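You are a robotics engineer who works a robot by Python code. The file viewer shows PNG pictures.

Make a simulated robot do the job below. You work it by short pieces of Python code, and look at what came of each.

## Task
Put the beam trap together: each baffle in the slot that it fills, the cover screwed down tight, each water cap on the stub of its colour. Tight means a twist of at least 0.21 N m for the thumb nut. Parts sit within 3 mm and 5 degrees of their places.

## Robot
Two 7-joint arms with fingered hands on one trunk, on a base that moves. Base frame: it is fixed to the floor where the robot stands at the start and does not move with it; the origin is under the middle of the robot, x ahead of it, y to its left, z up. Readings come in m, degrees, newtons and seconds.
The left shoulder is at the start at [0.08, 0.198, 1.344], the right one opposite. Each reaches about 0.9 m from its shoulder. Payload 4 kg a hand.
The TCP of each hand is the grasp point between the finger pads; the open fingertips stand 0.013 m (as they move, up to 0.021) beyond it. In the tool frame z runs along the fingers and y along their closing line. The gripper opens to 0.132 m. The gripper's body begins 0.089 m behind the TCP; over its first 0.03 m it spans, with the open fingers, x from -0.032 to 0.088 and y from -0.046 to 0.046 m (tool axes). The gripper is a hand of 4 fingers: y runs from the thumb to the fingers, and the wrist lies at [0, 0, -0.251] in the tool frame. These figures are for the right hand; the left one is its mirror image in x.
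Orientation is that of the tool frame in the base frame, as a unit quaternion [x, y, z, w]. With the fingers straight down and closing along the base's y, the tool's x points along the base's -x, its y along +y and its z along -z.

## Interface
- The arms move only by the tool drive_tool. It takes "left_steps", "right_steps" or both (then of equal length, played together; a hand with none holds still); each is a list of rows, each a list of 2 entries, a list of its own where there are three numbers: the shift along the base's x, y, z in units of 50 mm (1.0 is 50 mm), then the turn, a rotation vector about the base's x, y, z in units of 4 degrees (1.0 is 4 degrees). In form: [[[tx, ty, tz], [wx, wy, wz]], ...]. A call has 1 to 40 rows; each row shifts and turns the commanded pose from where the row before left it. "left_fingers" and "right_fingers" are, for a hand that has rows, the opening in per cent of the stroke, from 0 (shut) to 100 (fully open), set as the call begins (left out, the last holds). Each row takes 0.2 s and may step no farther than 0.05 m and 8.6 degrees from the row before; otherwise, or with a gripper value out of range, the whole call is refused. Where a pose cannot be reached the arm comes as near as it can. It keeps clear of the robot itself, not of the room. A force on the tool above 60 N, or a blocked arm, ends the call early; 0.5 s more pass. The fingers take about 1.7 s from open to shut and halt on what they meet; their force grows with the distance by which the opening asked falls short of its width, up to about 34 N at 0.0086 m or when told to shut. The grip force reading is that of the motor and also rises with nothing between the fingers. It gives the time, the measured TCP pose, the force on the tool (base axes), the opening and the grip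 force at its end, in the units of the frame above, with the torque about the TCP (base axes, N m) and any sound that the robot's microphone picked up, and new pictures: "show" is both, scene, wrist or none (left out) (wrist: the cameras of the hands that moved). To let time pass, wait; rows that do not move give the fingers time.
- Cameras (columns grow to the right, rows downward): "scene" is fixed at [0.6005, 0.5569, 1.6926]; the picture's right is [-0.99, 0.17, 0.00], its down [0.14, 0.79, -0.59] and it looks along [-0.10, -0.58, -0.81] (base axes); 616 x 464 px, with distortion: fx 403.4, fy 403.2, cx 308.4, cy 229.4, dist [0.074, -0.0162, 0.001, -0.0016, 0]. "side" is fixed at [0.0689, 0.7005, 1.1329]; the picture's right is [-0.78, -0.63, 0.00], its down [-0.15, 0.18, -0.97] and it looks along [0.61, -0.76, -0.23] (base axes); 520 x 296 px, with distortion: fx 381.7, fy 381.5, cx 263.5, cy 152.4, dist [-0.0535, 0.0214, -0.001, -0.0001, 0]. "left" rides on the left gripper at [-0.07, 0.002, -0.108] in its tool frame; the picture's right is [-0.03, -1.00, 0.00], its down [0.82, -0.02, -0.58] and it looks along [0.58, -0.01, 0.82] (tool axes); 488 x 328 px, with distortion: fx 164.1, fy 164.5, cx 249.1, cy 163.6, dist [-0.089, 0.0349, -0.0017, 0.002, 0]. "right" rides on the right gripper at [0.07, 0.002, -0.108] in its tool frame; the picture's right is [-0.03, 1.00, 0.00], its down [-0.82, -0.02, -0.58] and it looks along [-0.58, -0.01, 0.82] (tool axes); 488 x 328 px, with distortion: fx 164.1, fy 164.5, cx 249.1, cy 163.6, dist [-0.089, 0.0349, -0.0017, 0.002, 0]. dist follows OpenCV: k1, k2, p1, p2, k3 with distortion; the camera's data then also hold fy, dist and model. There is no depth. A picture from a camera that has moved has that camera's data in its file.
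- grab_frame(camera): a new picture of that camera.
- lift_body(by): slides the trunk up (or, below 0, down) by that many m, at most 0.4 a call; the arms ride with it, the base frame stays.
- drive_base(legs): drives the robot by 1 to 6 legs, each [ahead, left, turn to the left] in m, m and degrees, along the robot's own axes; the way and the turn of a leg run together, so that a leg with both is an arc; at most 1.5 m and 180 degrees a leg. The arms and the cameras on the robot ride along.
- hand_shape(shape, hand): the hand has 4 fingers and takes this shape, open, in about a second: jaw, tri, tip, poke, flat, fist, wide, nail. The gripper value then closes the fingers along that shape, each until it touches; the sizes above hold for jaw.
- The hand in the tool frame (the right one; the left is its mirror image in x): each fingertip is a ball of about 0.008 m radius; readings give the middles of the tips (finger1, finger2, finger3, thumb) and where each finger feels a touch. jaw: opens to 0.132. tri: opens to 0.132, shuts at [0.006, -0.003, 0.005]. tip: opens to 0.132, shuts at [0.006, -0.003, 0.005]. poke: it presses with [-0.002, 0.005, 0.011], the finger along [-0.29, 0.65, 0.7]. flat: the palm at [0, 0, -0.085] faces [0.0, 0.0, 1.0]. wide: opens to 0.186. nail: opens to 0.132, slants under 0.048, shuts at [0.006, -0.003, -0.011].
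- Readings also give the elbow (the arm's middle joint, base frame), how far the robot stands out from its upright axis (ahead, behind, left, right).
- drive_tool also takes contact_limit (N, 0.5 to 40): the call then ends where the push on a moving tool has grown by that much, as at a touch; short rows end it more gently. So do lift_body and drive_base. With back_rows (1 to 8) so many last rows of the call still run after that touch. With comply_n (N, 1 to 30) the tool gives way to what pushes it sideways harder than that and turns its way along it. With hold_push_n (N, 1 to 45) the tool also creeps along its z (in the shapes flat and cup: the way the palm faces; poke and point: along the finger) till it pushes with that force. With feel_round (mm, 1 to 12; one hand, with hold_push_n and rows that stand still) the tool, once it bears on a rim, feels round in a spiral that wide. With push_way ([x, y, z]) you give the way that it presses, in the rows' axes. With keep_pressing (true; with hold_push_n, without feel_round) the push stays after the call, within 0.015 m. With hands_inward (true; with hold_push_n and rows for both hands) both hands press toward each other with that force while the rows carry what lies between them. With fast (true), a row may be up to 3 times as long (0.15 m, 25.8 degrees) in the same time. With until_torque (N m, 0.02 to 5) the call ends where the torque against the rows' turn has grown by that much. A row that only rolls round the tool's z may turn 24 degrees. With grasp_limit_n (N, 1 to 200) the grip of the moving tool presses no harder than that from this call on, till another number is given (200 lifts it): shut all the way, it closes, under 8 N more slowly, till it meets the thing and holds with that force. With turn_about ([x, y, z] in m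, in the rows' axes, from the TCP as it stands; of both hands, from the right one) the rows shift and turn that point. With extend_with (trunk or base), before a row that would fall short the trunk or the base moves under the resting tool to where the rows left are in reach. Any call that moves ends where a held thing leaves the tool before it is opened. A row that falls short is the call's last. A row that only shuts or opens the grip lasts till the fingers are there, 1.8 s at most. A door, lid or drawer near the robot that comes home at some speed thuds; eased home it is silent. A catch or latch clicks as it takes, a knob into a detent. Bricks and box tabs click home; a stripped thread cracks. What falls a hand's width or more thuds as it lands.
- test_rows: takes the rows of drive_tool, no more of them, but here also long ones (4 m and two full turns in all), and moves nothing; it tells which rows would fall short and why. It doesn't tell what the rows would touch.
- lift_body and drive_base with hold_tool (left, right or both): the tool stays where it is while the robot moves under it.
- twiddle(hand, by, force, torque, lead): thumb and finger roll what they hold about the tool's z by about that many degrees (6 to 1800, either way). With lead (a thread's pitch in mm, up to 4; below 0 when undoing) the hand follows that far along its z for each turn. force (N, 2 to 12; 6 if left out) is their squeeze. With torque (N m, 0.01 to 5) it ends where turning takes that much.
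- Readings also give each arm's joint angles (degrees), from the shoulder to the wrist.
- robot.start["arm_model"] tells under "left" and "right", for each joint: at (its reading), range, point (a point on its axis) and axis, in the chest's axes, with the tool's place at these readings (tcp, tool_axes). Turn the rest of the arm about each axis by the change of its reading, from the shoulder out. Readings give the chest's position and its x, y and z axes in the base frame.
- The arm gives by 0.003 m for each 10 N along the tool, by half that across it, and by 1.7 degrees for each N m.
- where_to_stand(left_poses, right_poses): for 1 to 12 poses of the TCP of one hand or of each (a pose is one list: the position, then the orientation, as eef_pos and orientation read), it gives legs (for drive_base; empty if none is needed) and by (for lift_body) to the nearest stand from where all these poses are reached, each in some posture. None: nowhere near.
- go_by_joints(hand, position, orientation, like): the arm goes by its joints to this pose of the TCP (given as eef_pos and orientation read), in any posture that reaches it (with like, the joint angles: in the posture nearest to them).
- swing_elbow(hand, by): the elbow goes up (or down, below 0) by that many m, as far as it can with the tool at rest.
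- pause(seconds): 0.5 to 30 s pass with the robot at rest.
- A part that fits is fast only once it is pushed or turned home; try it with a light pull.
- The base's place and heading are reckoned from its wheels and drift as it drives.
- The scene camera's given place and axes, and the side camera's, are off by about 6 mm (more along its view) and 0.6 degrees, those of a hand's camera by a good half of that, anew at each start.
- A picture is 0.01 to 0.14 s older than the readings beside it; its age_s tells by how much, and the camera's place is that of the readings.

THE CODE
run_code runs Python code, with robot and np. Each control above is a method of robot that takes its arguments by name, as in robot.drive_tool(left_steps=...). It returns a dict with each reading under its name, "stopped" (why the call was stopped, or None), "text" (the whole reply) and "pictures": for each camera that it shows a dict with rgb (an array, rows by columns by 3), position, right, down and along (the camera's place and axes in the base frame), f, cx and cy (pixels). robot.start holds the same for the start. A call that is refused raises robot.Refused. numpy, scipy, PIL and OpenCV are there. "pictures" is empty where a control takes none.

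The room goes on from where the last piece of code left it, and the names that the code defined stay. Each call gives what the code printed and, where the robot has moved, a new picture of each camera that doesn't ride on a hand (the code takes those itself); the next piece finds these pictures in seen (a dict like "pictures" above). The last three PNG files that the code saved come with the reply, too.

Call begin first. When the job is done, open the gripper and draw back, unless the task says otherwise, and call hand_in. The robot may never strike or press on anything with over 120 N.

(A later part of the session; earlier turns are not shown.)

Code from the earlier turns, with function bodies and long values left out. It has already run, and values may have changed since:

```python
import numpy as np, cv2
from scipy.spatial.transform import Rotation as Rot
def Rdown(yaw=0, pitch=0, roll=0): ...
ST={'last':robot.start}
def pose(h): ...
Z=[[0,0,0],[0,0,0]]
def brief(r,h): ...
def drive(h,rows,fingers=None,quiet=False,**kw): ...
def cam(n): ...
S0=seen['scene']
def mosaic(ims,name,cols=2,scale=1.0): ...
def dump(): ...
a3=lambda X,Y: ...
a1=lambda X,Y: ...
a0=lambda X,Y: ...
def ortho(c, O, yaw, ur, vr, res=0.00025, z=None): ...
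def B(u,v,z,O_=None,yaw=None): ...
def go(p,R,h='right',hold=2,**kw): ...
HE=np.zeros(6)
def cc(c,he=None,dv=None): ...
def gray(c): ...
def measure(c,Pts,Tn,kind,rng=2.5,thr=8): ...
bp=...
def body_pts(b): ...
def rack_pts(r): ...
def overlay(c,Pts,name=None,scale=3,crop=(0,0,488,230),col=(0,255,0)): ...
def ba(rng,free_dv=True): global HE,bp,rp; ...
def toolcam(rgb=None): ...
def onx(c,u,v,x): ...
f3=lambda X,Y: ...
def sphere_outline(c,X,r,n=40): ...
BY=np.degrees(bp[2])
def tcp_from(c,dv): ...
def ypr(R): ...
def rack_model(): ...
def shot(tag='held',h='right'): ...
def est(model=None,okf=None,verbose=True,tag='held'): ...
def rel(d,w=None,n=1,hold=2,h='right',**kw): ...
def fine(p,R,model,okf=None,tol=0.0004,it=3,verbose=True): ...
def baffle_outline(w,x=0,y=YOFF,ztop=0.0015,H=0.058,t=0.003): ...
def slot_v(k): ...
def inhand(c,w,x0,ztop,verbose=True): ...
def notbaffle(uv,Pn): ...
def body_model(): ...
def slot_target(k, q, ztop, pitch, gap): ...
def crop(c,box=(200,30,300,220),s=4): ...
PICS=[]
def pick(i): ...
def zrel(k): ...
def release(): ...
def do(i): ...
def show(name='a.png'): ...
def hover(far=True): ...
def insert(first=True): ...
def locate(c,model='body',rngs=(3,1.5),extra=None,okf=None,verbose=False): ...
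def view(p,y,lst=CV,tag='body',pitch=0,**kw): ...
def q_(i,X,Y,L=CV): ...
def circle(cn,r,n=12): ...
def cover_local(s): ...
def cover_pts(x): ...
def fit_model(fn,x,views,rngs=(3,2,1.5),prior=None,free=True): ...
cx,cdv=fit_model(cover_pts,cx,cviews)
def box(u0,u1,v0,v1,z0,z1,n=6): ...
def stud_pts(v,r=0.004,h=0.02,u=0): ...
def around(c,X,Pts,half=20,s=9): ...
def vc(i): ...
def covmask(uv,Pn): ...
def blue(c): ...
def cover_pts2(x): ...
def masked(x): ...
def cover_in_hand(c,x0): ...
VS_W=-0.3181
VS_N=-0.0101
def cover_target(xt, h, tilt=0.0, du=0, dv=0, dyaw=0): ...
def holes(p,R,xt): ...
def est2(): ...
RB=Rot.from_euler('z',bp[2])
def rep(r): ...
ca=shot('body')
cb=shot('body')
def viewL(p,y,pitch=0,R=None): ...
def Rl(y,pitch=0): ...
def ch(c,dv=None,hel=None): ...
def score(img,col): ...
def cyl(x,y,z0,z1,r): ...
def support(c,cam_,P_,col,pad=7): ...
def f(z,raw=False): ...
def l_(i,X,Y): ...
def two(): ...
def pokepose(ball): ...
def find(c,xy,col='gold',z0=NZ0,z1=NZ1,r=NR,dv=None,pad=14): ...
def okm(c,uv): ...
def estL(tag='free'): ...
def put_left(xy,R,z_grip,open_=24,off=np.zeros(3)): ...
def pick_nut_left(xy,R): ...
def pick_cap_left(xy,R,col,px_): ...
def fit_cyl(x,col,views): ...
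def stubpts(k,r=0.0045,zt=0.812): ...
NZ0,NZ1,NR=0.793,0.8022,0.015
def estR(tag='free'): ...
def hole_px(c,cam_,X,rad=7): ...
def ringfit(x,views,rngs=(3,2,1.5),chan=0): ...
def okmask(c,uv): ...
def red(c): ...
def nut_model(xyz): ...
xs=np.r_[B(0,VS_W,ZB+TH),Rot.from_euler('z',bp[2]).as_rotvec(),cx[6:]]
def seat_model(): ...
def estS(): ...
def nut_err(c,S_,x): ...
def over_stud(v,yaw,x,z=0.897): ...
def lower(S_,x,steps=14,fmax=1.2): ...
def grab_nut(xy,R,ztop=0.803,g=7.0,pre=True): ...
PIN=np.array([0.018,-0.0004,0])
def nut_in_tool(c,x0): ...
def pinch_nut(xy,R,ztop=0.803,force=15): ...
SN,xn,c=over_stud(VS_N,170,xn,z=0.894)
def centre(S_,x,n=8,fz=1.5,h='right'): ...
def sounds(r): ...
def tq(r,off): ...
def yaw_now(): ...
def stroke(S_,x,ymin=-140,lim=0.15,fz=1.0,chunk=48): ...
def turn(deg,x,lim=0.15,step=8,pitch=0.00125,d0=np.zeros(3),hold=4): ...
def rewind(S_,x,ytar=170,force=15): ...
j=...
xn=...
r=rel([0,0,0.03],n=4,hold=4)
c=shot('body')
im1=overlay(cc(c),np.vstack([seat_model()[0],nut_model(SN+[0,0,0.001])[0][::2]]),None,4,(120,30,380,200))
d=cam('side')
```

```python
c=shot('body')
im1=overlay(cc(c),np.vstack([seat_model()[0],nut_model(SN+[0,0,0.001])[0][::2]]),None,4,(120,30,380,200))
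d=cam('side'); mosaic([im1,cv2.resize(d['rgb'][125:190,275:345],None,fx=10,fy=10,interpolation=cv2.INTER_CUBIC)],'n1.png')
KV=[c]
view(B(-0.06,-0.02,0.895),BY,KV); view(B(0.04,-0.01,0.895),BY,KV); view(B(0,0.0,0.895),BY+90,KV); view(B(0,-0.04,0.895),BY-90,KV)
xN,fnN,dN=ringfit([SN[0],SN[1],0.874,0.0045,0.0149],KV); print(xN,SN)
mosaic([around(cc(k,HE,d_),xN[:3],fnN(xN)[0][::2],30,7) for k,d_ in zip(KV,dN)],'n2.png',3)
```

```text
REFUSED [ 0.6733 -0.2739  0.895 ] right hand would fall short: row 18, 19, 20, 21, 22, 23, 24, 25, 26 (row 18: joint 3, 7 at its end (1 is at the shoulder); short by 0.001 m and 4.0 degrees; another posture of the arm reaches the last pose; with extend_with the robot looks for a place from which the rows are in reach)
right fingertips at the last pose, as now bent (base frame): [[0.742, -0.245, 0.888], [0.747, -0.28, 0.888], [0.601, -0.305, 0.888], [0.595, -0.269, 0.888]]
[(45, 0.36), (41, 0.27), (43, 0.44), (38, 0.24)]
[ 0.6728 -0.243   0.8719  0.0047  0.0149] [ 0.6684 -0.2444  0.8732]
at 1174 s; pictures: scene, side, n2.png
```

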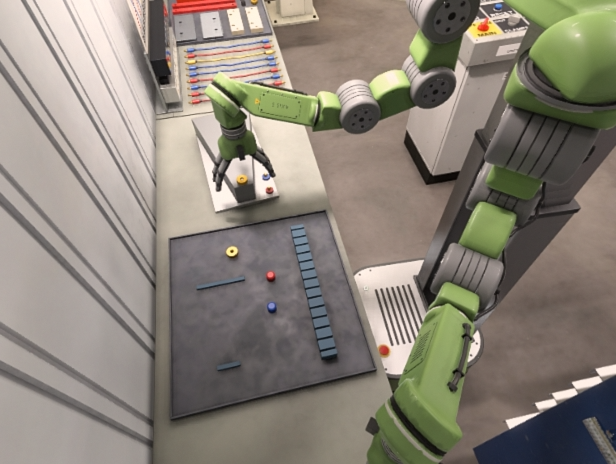

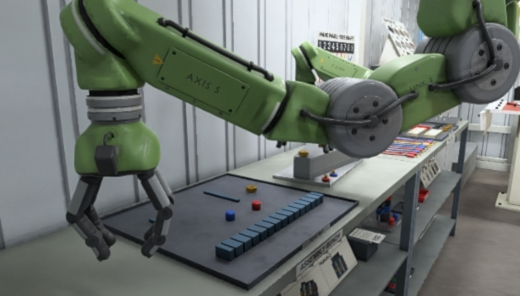

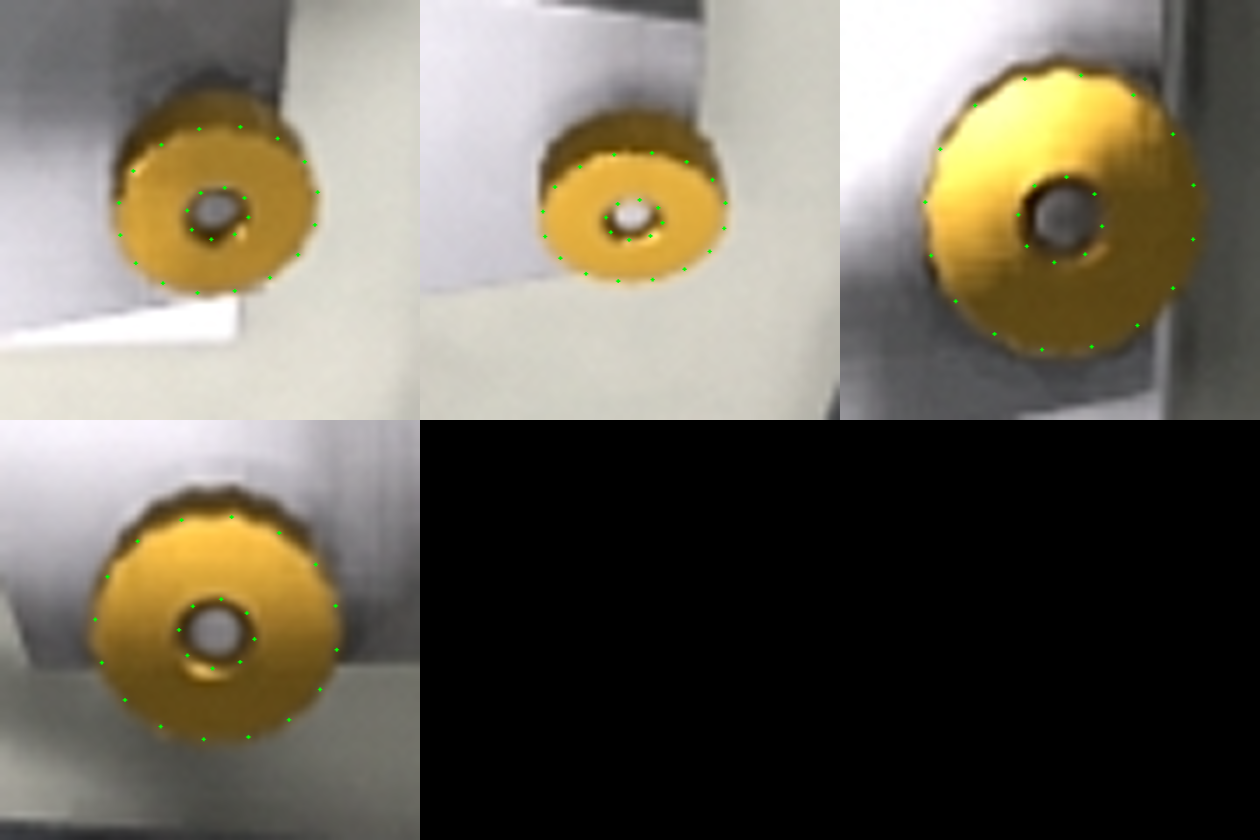

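```python
print(ST['last']['chest position'],ST['last']['robot x, y, heading'])
c=view([0.70,-0.12,0.90],0,[]); print(find(c,[0.7195,-0.0588],'gold',NZ0,0.803,NR)); 
r_=view([0.66,0.0,0.88],0,[]); print(find(r_,[0.628,0.0308],'red',0.7875,0.8042,0.0107))
s1=cam('scene')
def crp(im,b,s): return cv2.resize(np.ascontiguousarray(im[b[1]:b[3],b[0]:b[2]]),None,fx=s,fy=s,interpolation=cv2.INTER_CUBIC)
def sh(a,b,box):
    g=lambda im: cv2.cvtColor(np.ascontiguousarray(im[box[1]:box[3],box[0]:box[2]]),cv2.COLOR_RGB2GRAY).astype(np.float32)
    W=np.eye(2,3,dtype=np.float32); cc_,W=cv2.findTransformECC(g(a),g(b),W,cv2.MOTION_TRANSLATION,(3,100,1e-6),None,3); return W[:,2],cc_
print('stubs',sh(S0['rgb'],s1['rgb'],(259,168,285,200)),'corner',sh(S0['rgb'],s1['rgb'],(205,190,230,215)))
mosaic([crp(S0['rgb'],(185,105,290,220),7),crp(s1['rgb'],(185,105,290,220),7)],'a.png')
```

```text
[0.1355, -0.039, 1.2936] [0.1302, -0.0399, -0.2]
 found [ 0.7206 -0.0582] res 0.24 grow -0.04
[ 0.7206 -0.0582]
 found [0.628  0.0305] res 0.19 grow 0.36
[0.628  0.0305]
Traceback (most recent call last):
  File "code92", line 10, in <module>
    print('stubs',sh(S0['rgb'],s1['rgb'],(259,168,285,200)),'corner',sh(S0['rgb'],s1['rgb'],(205,190,230,215)))
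                  ~~^^^^^^^^^^^^^^^^^^^^^^^^^^^^^^^^^^^^^^^
  File "code92", line 9, in sh
    W=np.eye(2,3,dtype=np.float32); cc_,W=cv2.findTransformECC(g(a),g(b),W,cv2.MOTION_TRANSLATION,(3,100,1e-6),None,3); return W[:,2],cc_
                                          ~~~~~~~~~~~~~~~~~~~~^^^^^^^^^^^^^^^^^^^^^^^^^^^^^^^^^^^^^^^^^^^^^^^^^^^^^^^^
cv2.error: OpenCV(4.12.0) /io/opencv/modules/video/src/ecc.cpp:589: error: (-7:Iterations do not converge) The algorithm stopped before its convergence. The correlation is going to be minimized. Images may be uncorrelated or non-overlapped in function 'findTransformECC'
at 1180 s; pictures: scene, side
```

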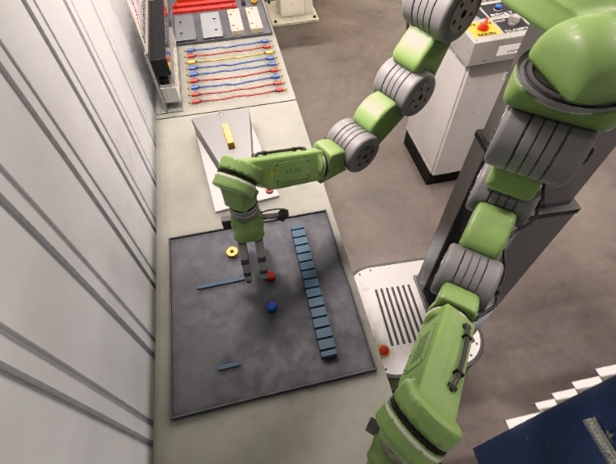

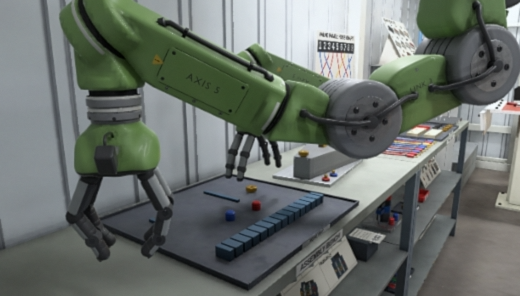

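```python
go([0.66,-0.12,0.93],Rdown(0),hold=0,quiet=True)
KV2=[]
view(B(0.02,-0.10,0.92),BY,KV2); view(B(-0.04,-0.06,0.90),BY,KV2); view(B(0.03,-0.25,0.92),BY,KV2); view(B(0.02,-0.32,0.905),BY,KV2); view(B(0.0,-0.29,0.91),BY-70,KV2);  view(B(-0.04,-0.2,0.92),BY-40,KV2)
def seat_fn(q):
    x=np.r_[q[0],q[1],q[3],0,0,q[2],cx[6:]]; Pn,T_,K=cover_pts(x); return Pn[:-24],T_[:-24],K[:-24]
q0=np.r_[xs[0]+0.001,xs[1]+0.001,bp[2]-0.012,xs[2]]
qn,dn=fit_model(seat_fn,q0,KV2+KV,rngs=(4,2.5,1.5)); print(qn,np.degrees(qn[2]),'was',xs[:3],BY)
qo,do_=fit_model(seat_fn,np.r_[xs[0],xs[1],bp[2],xs[2]],[ca,cb]); print('old fit',qo,np.degrees(qo[2]))
Wn=qn[:2]; Nn=qn[:2]+0.308*np.array([-np.sin(qn[2]),np.cos(qn[2])]); print(Wn,Nn,xN[:2])
mosaic([overlay(cc(k,HE,d_),np.vstack([seat_fn(qn)[0],circle([Wn[0],Wn[1],0.8732],0.004,10)[0]]),None,2,(0,0,488,220)) for k,d_ in zip(KV2,dn)],'a.png',2)
```

```text
[(38, 0.27), (24, 0.12), (33, 0.25), (23, 0.15), (27, 0.12), (31, 0.35), (24, 0.25), (17, 0.28), (26, 0.2), (10, 0.78)]
[ 0.7186 -0.5487  0.1543  0.8587] 8.838320728341676 was [ 0.7193 -0.5482  0.8592] 9.514166017830018
[(14, 0.14), (27, 0.24)]
old fit [ 0.7206 -0.5482  0.1702  0.8597] 9.750824247536872
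[ 0.7186 -0.5487] [ 0.6713 -0.2444] [ 0.6728 -0.243 ]
at 1195 s; pictures: scene, side, a.png
```

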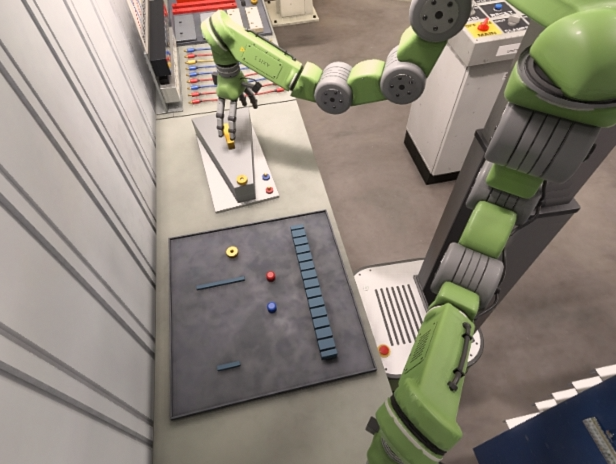

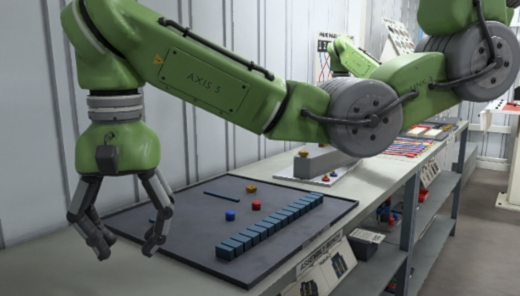

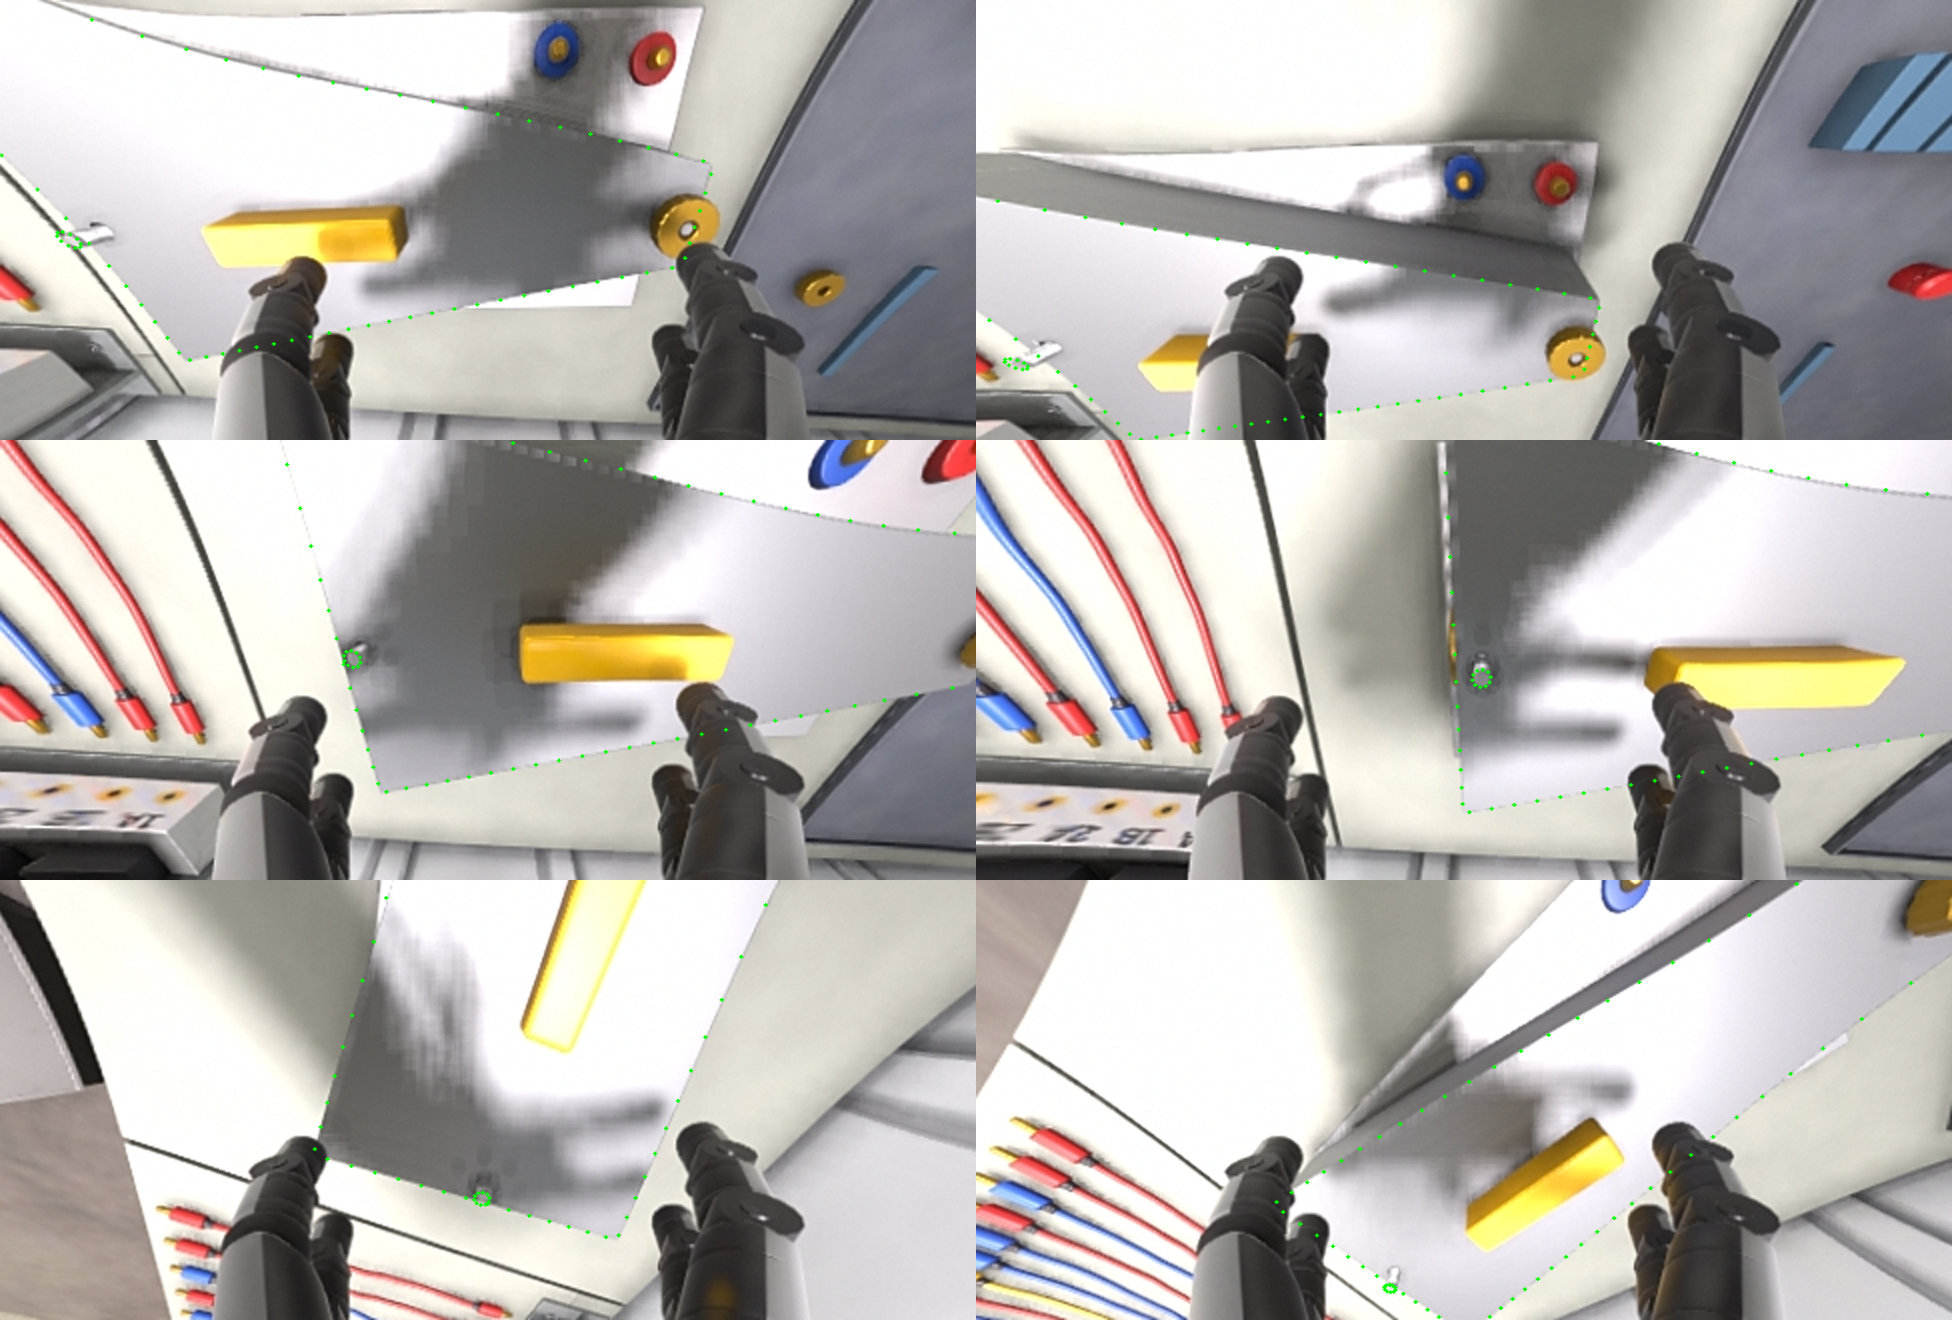

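```python
import inspect
print(pose('right'))
```

```text
(array([ 0.6613, -0.4399,  0.9221]), Rotation.from_matrix(array([[-0.8605,  0.5095, -0.0044],
                            [ 0.5095,  0.8605, -0.0009],
                            [ 0.0033, -0.003 , -1.    ]])))
at 1195 s; pictures: none, as the robot has not moved
```

```python
from PIL import Image
for nm in ['scene','side','right']:
    r=robot.grab_frame(camera=nm); im=Image.fromarray(r['pictures'][nm]['rgb']); im.resize((im.width*2,im.height*2),Image.LANCZOS).save(f'{nm}.png')
print(ST['last']['text'])
```

```text
t: 1194.6
left_eef_pos: [0.4695, 0.4701, 0.9192]
left_orientation: [0.939, -0.345, -0.002, 0.0]
left_wrist_force: [-0.3, -0.1, -0.7]
left_mean force: [-0.1, -0.12, 0.23]
left_moment: [0.02, 0.01, 0.03]
left_finger_gap: 0.0345
left_gripper_force: 0.1
left_shape: jaw
left_fingertips: [[-0.0184, 0.0251, 0.0059], [0.0177, 0.0246, 0.005], [0.0174, -0.0249, 0.0059], [-0.0199, -0.0251, 0.0045]]
left_joint angles: [50.6, -15.1, 70.0, 62.1, 109.9, 159.4, -71.1]
left_elbow: [0.2865, 0.247, 1.0695]
right_eef_pos: [0.6613, -0.4399, 0.9221]
right_orientation: [0.264, 0.964, -0.001, -0.002]
right_wrist_force: [-0.2, 0.1, 0.6]
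right_mean force: [-0.45, 0.18, 0.2]
right_moment: [0.0, -0.01, -0.01]
right_finger_gap: 0.1317
right_gripper_force: 0.1
right_shape: jaw
right_fingertips: [[0.0182, 0.0739, 0.0058], [-0.0182, 0.0742, 0.0064], [-0.0181, -0.0732, 0.0058], [0.0184, -0.0745, 0.0055]]
right_joint angles: [24.6, 14.2, 42.1, 60.2, 111.3, 158.1, 27.4]
right_elbow: [0.396, -0.3187, 1.072]
right joints allow a turn about the tool's z of: [150.0, -220.0]
trunk travel left (down, up): [-0.694, 0.146]
robot x, y, heading: [0.1302, -0.0399, -0.2]
stands out: [0.592, 0.275, 0.577, 0.486]
chest position: [0.1358, -0.039, 1.296]
chest axes: [[1.0, 0.0015, -0.0019], [-0.0015, 1.0, -0.0003], [0.0019, 0.0003, 1.0]]
stops so far: 2, the hardest at 88 N
at 1195 s; pictures: scene.png, side.png, right.png
```

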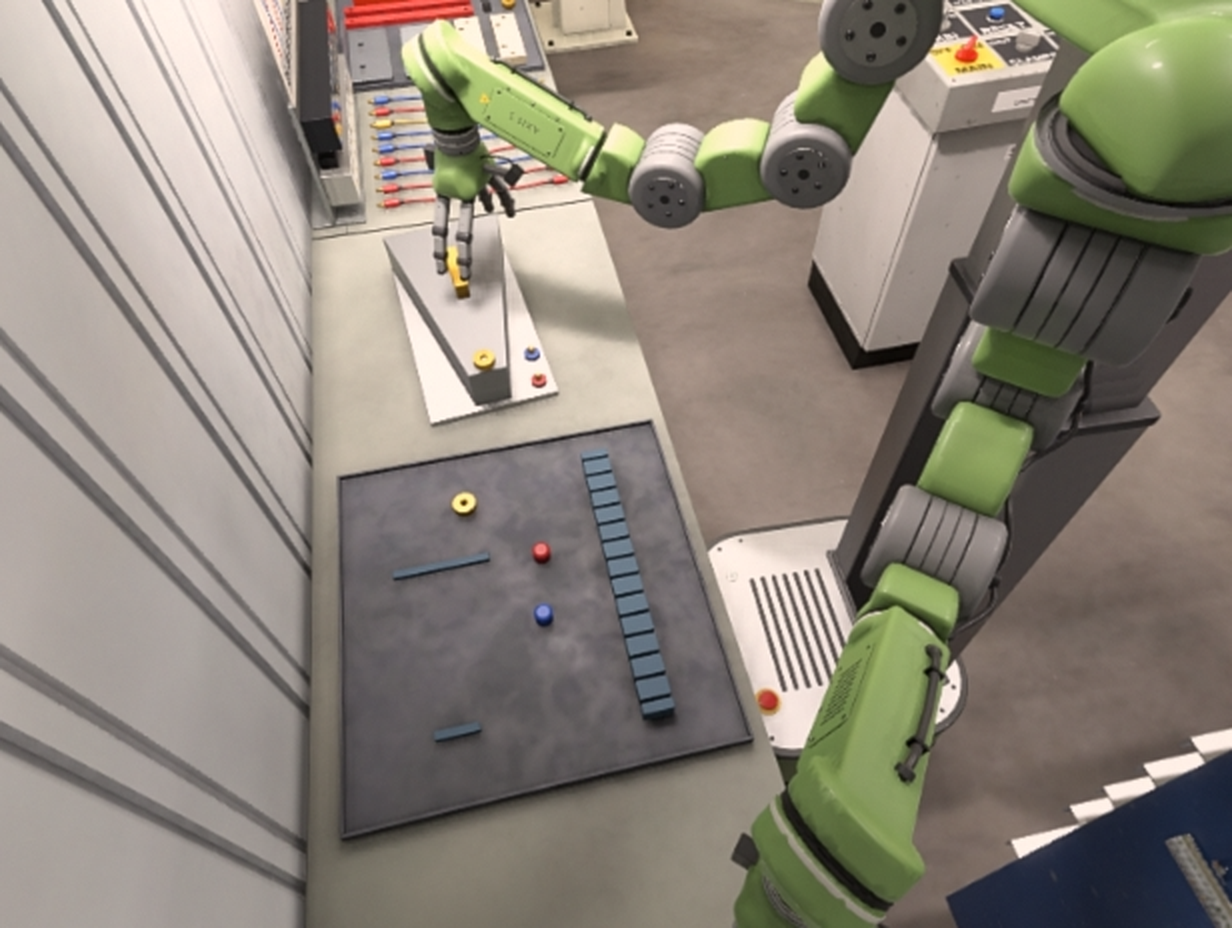

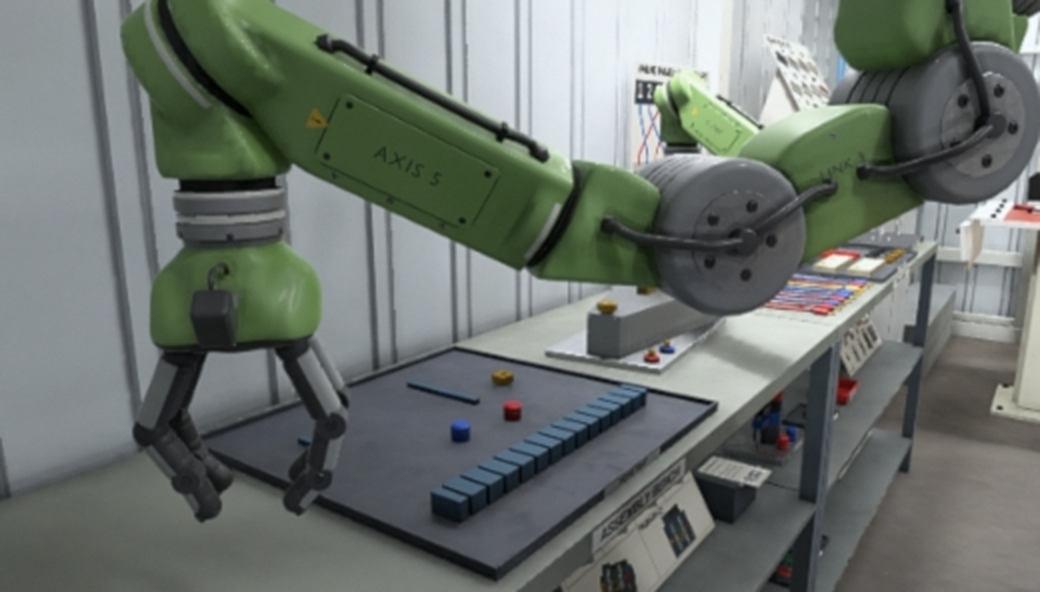

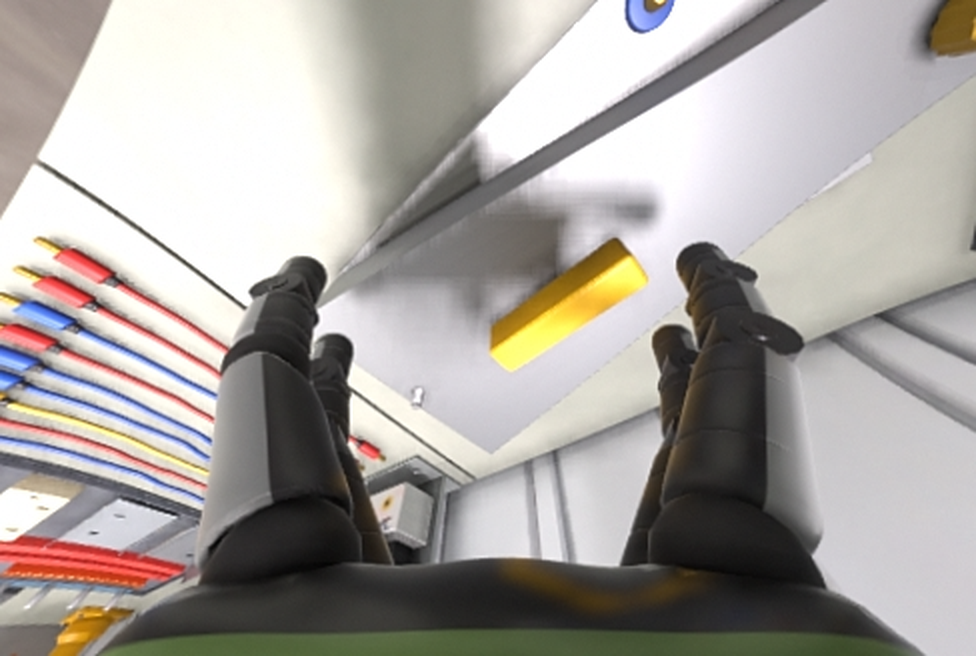

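```python
print('xs',xs,'cx',cx,'bp',bp,'RB',RB.as_euler('ZYX',degrees=True) if hasattr(RB,'as_euler') else RB)
```

```text
xs [ 0.7193 -0.5482  0.8592  0.      0.      0.1661  0.3083 -0.012   0.3209  0.0904  0.198   0.0045  0.0041] cx [ 0.7337 -0.1176  0.792   0.0509 -0.0024  0.0494  0.3083 -0.012   0.3209  0.0904  0.198   0.0045  0.0041] bp [ 0.6667 -0.2344  0.1661  0.8542 -0.3055 -0.3301 -0.0223  0.0015  0.0182  0.1991  0.0089 -0.0344  0.0199  0.0034  0.8543  0.7942] RB [9.5142 0.     0.    ]
at 1195 s; pictures: none, as the robot has not moved
```

```python
xs=np.r_[qn[0],qn[1],qn[3],0,0,qn[2],cx[6:]]
BY=np.degrees(qn[2]); O=np.r_[qn[0]+VS_W*np.sin(qn[2]),qn[1]-VS_W*np.cos(qn[2]),0.8542]; RB=Rot.from_euler('z',BY,degrees=True)
print(O,B(0,VS_W,0),B(0,VS_N,0),NZ0,NZ1,NR)
SN=np.r_[xN[:2],0.8732]
R=Rdown(118); t=np.r_[SN[:2],0]-R.apply(PIN)
p,R0=pose('right')
go([p[0],p[1],0.94],R0,hold=0,quiet=True)
go([t[0],t[1],0.94],R,hold=0,fingers=36,quiet=True)
r=go([t[0],t[1],0.895],R,hold=6,step=0.012)
c=estS(); x,im=nut_in_tool(c,c['R'].inv().apply(np.r_[SN[:2],0.872]-c['p'])); print(np.round(x*1e3,1),c['p'],c['pv'],c['pr'],ypr(c['R']),c['p']+c['R'].apply(x))
overlay(ch(c,c['dv']),np.vstack([seat_model()[0],nut_model(c['p']+c['R'].apply(x))[0]]),'a.png',3)
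Image.fromarray(im).save('b.png'); print(r['right_fingertips'],r['right_mean force'],r['right_moment'])
```

```text
[ 0.6697 -0.2344  0.8542] [ 0.7186 -0.5487  0.    ] [ 0.6713 -0.2444  0.    ] 0.793 0.8022 0.015
t=1202.2 right p=[ 0.6645 -0.2257  0.8953] ypr=[118.    0.3   0. ] F=[0.2, 0.5, -0.4] M=[0.02, 0.02, -0.01] gap=0.0475 gf=0.1 stop=None
[17.5  0.  22.3] [ 0.6631 -0.228   0.8944] [ 0.6631 -0.2283  0.8943] [ 0.6633 -0.2275  0.8946] [118.06   0.23  -0.07] [ 0.6713 -0.2434  0.872 ]
[[0.0178, 0.0308, 0.0049], [-0.0176, 0.032, 0.0057], [-0.0183, -0.0319, 0.006], [0.0181, -0.0316, 0.0045]] [0.27, -0.09, 0.01] [0.02, 0.02, -0.01]
at 1202 s; pictures: scene, side, a.png, b.png
```

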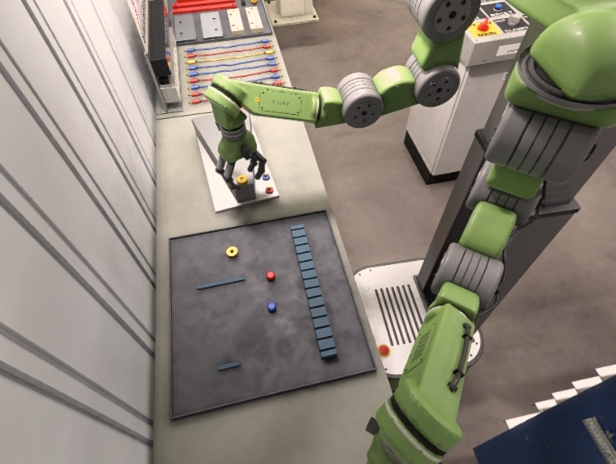

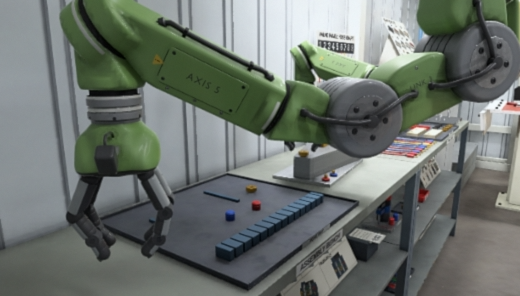

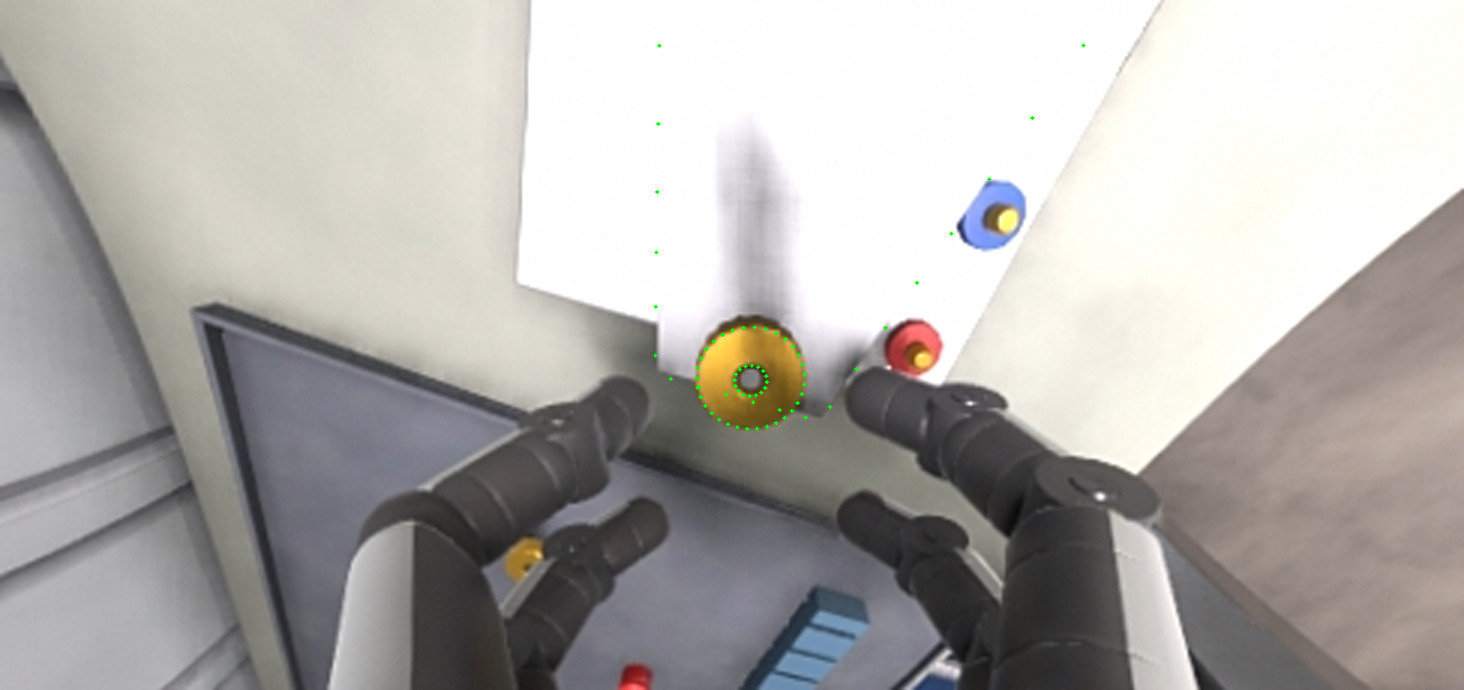

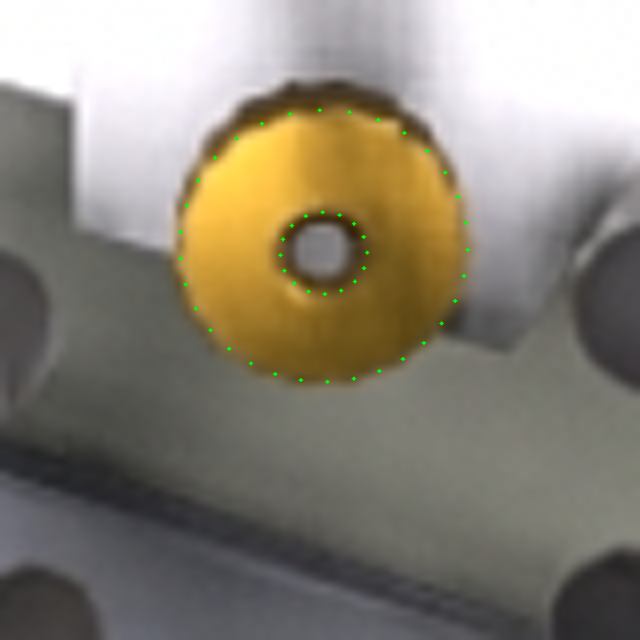

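```python
ZT=0.872
def settle(S_,x,yaw,zt,zg,it=4):
    for j in range(it+1):
        c=estS(); x0=c['R'].inv().apply(np.r_[S_[:2],zt]-c['p']); x,im=nut_in_tool(c,x0)
        d=c['R'].apply(x-PIN-[0,-0.0004,0]); d[2]=zg-c['p'][2]; w=(Rdown(yaw)*c['R'].inv()).as_rotvec(degrees=True); w[2]=0
        print('  d',np.round(d*1e3,1),'w',np.round(w,2),'nut',np.round(x*1e3,1),'z',round(c['p'][2],4),round(c['tp'][2],4))
        if (np.abs(d[:2]).max()<0.0004 and abs(d[2])<0.0004 and np.abs(w).max()<0.4) or j==it: break
        n=max(1,int(abs(d[2])/0.004)); r=rel(d*0.85,w,n=n,hold=4,quiet=True,contact_limit=3)
        if r['stopped']: brief(r,'right'); raise RuntimeError('touch')
    return c,x,im
PICS=[]
c,x,im=settle(SN,x,118,ZT,0.8750,5); PICS.append(im)
r=ST['last']; print(r['right_fingertips'],r.get('right_touch'),r['right_mean force'])
r=drive('right',[Z]*12,fingers=0,grasp_limit_n=26); print(r['right_fingertips'],r.get('right_touch'),r['right_mean force'])
c=estS(); x,im=nut_in_tool(c,x); PICS.append(im); print(np.round(x*1e3,1),c['p'],tq(r,c['R'].apply(x)))
mosaic(PICS,'a.png',2); Image.fromarray(crop(c,(120,40,380,240),4)).save('b.png')
```

```text
d [ -1.    0.1 -19.4] w [-0.24 -0.04  0.  ] nut [17.5  0.1 22.4] z 0.8944 0.8953
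  d [ 0.3  0.2 -2.3] w [-0.26  0.06  0.  ] nut [18.  -1.2  5.2] z 0.8773 0.879
  d [ 0.5  1.1 -2.7] w [ 0.36 -0.15  0.  ] nut [17.2 -1.8  5.7] z 0.8777 0.8777
  d [-0.  -0.4  0.9] w [-0.07 -0.08  0.  ] nut [18.4 -0.6  2. ] z 0.8741 0.8741
  d [ 0.4 -0.5 -0. ] w [-0.06 -0.13  0.  ] nut [18.6 -0.9  3. ] z 0.875 0.8754
  d [-0.9  0.4 -1. ] w [0.13 0.25 0.  ] nut [17.2 -0.2  4. ] z 0.876 0.8752
[[0.0178, 0.0308, 0.0049], [-0.0176, 0.032, 0.0057], [-0.0183, -0.0319, 0.006], [0.0181, -0.0316, 0.0045]] None [-0.06, -0.02, -0.01]
t=1212.2 right p=[ 0.6646 -0.2274  0.8746] ypr=[118.2  -0.2  -0.1] F=[1.3, -0.6, -0.8] M=[0.01, 0.06, 0.02] gap=0.0185 gf=26.2 stop=None
[[0.0186, 0.0198, 0.0048], [-0.0182, 0.0049, 0.0017], [-0.0174, -0.0058, 0.0037], [0.0182, -0.0189, 0.0036]] [[0.018, 0.015, 0.0036], None, None, [0.0167, -0.0145, 0.0039]] [0.53, -0.32, 0.01]
[16.5 -0.   3.9] [ 0.6638 -0.2286  0.8751] 0.01478988384344586
at 1212 s; pictures: scene, side, a.png, b.png
```

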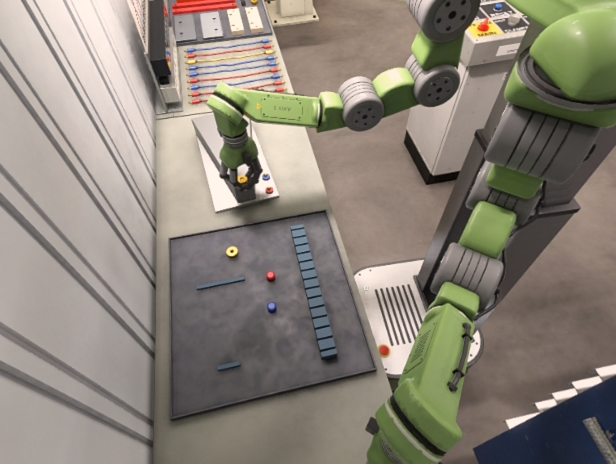

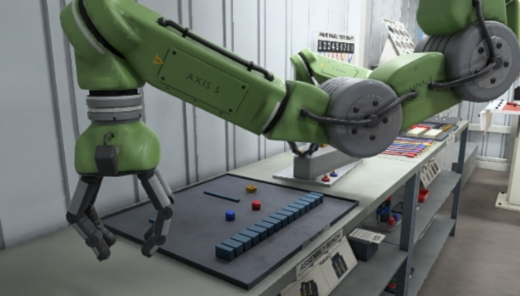

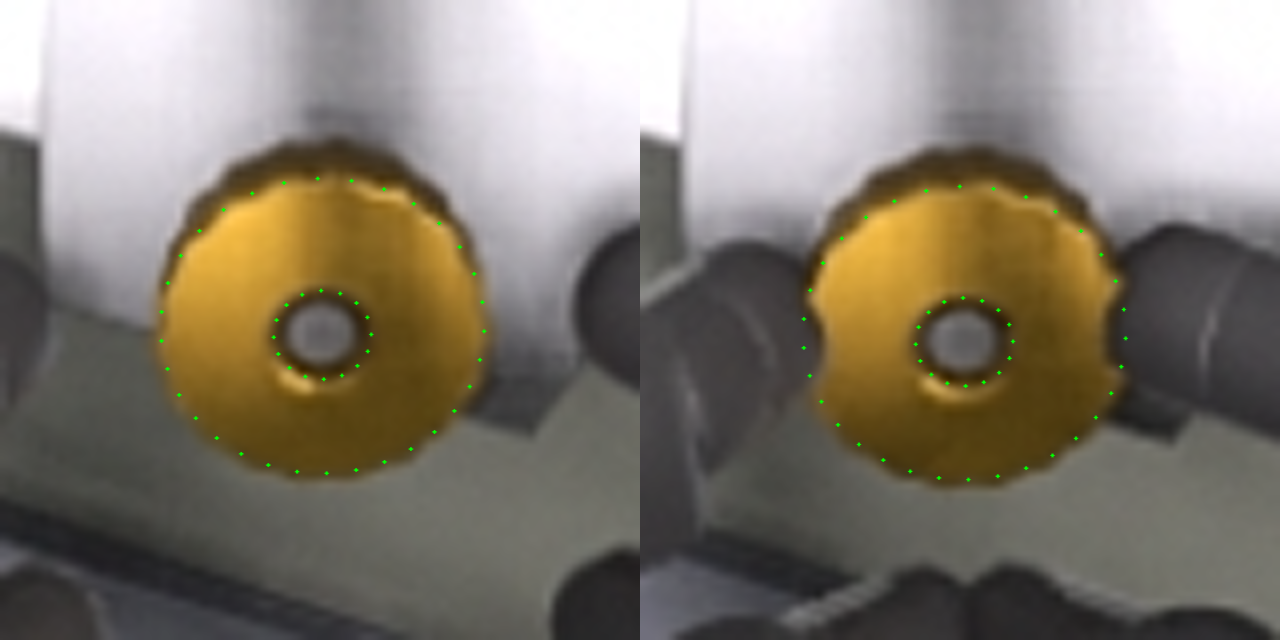

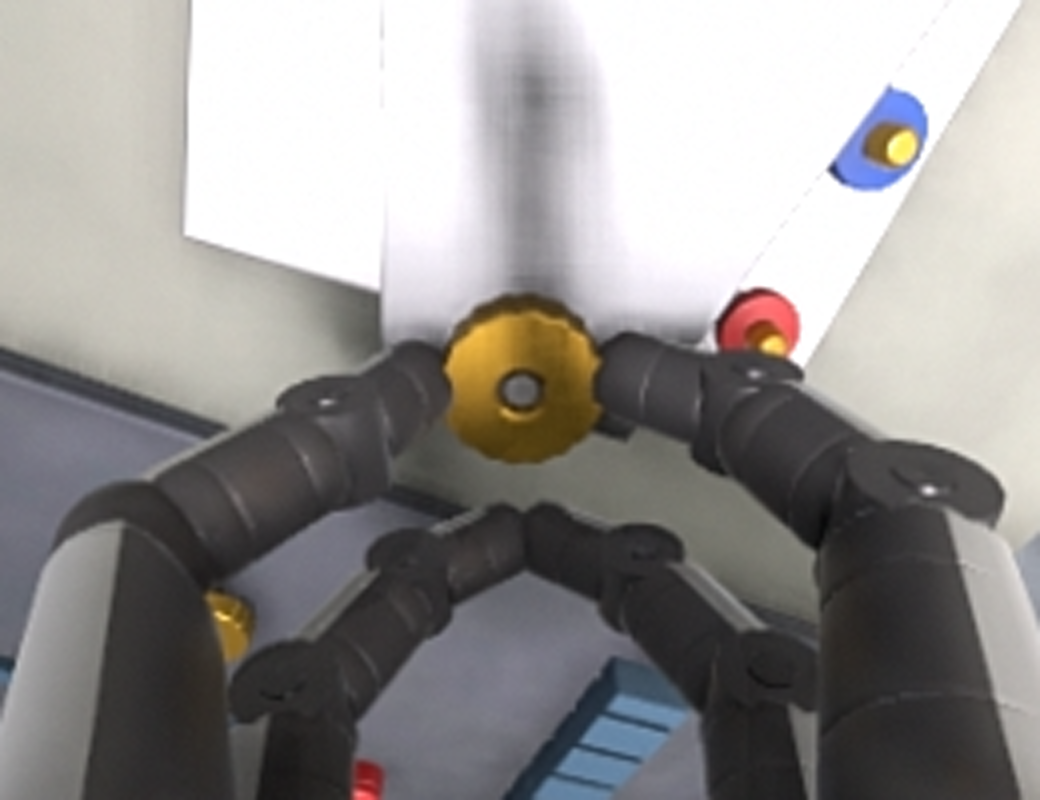

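```python
def tighten(x,target=0.29,step=2,nmax=12,zfloor=0.8735):
    out=[]
    for j in range(nmax):
        F=np.array(ST['last'].get('right_mean force',[0,0,0])); d0=np.r_[np.clip(F[:2]*0.00015,-0.0005,0.0005),0]
        r=turn(step,x,lim=0.4,step=step,pitch=0,d0=d0,hold=6)
        p,R=pose('right'); off=R.apply([x[0],x[1],0]); T=tq(r,off); out.append(T)
        print(f"yaw {yaw_now():.1f} tq {T:.3f} M {r['right_moment']} F {r.get('right_mean force')} z {p[2]:.4f} gf {r['right_gripper_force']} tips {r['right_fingertips'][0]} {r['right_fingertips'][3]}",sounds(r),r['stopped'])
        if r['stopped'] or T>=target or np.abs(r['right_mean force']).max()>6: break
    return out
x=np.array([0.0172,-0.0004,0.0039])
o=tighten(x,0.28,2,8)
c=estS(); Image.fromarray(crop(c,(180,80,320,220),6)).save('b.png')
```

```text
yaw 116.0 tq 0.001 M [0.0, -0.03, 0.02] F [1.58, -0.6, 0.13] z 0.8746 gf 26.2 tips [0.0186, 0.0198, 0.0048] [0.0182, -0.0189, 0.0036] [] None
yaw 114.2 tq 0.053 M [0.05, 0.0, 0.09] F [2.43, -0.08, 0.03] z 0.8746 gf 26.2 tips [0.0186, 0.0198, 0.0048] [0.0182, -0.0189, 0.0036] [] None
yaw 112.4 tq 0.118 M [0.03, -0.02, 0.13] F [0.29, 1.04, -0.08] z 0.8758 gf 25.7 tips [0.0186, 0.0198, 0.0048] [0.0182, -0.0189, 0.0036] [] None
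yaw 110.5 tq 0.218 M [0.01, 0.03, 0.24] F [0.8, 1.45, -0.06] z 0.8758 gf 26.4 tips [0.0186, 0.0198, 0.0048] [0.017, -0.0185, 0.0036] [] None
yaw 108.4 tq 0.289 M [0.05, 0.01, 0.31] F [0.34, 2.73, 0.12] z 0.8753 gf 26.2 tips [0.0186, 0.0198, 0.0048] [0.0183, -0.019, 0.0035] [] None
at 1221 s; pictures: scene, side, b.png
```

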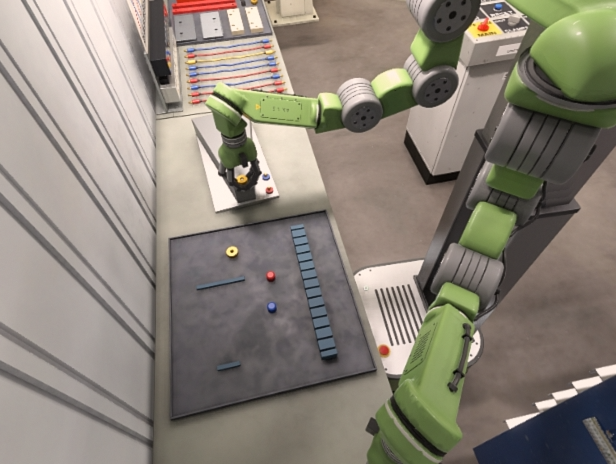

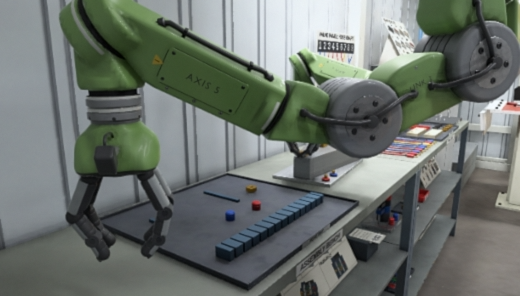

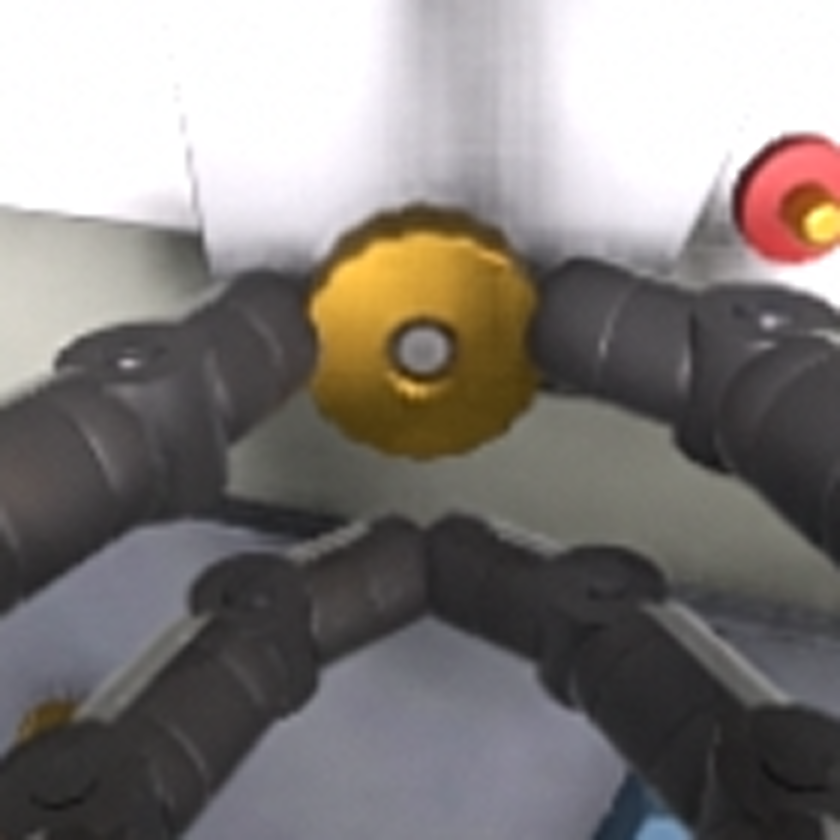

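```python
def tqm(x,n=5):
    T=[]
    for j in range(n):
        r=drive('right',[Z]*2,quiet=True); p,R=pose('right'); T.append(tq(r,R.apply([x[0],x[1],0])))
    print('tq',np.round(T,3),'mean',round(np.mean(T),3),r['right_mean force'],r['right_moment']); return np.mean(T)
tqm(x)
```

```text
tq [0.256 0.277 0.283 0.247 0.229] mean 0.258 [0.32, 2.73, 0.29] [0.04, 0.03, 0.25]
at 1226 s; pictures: scene, side
```

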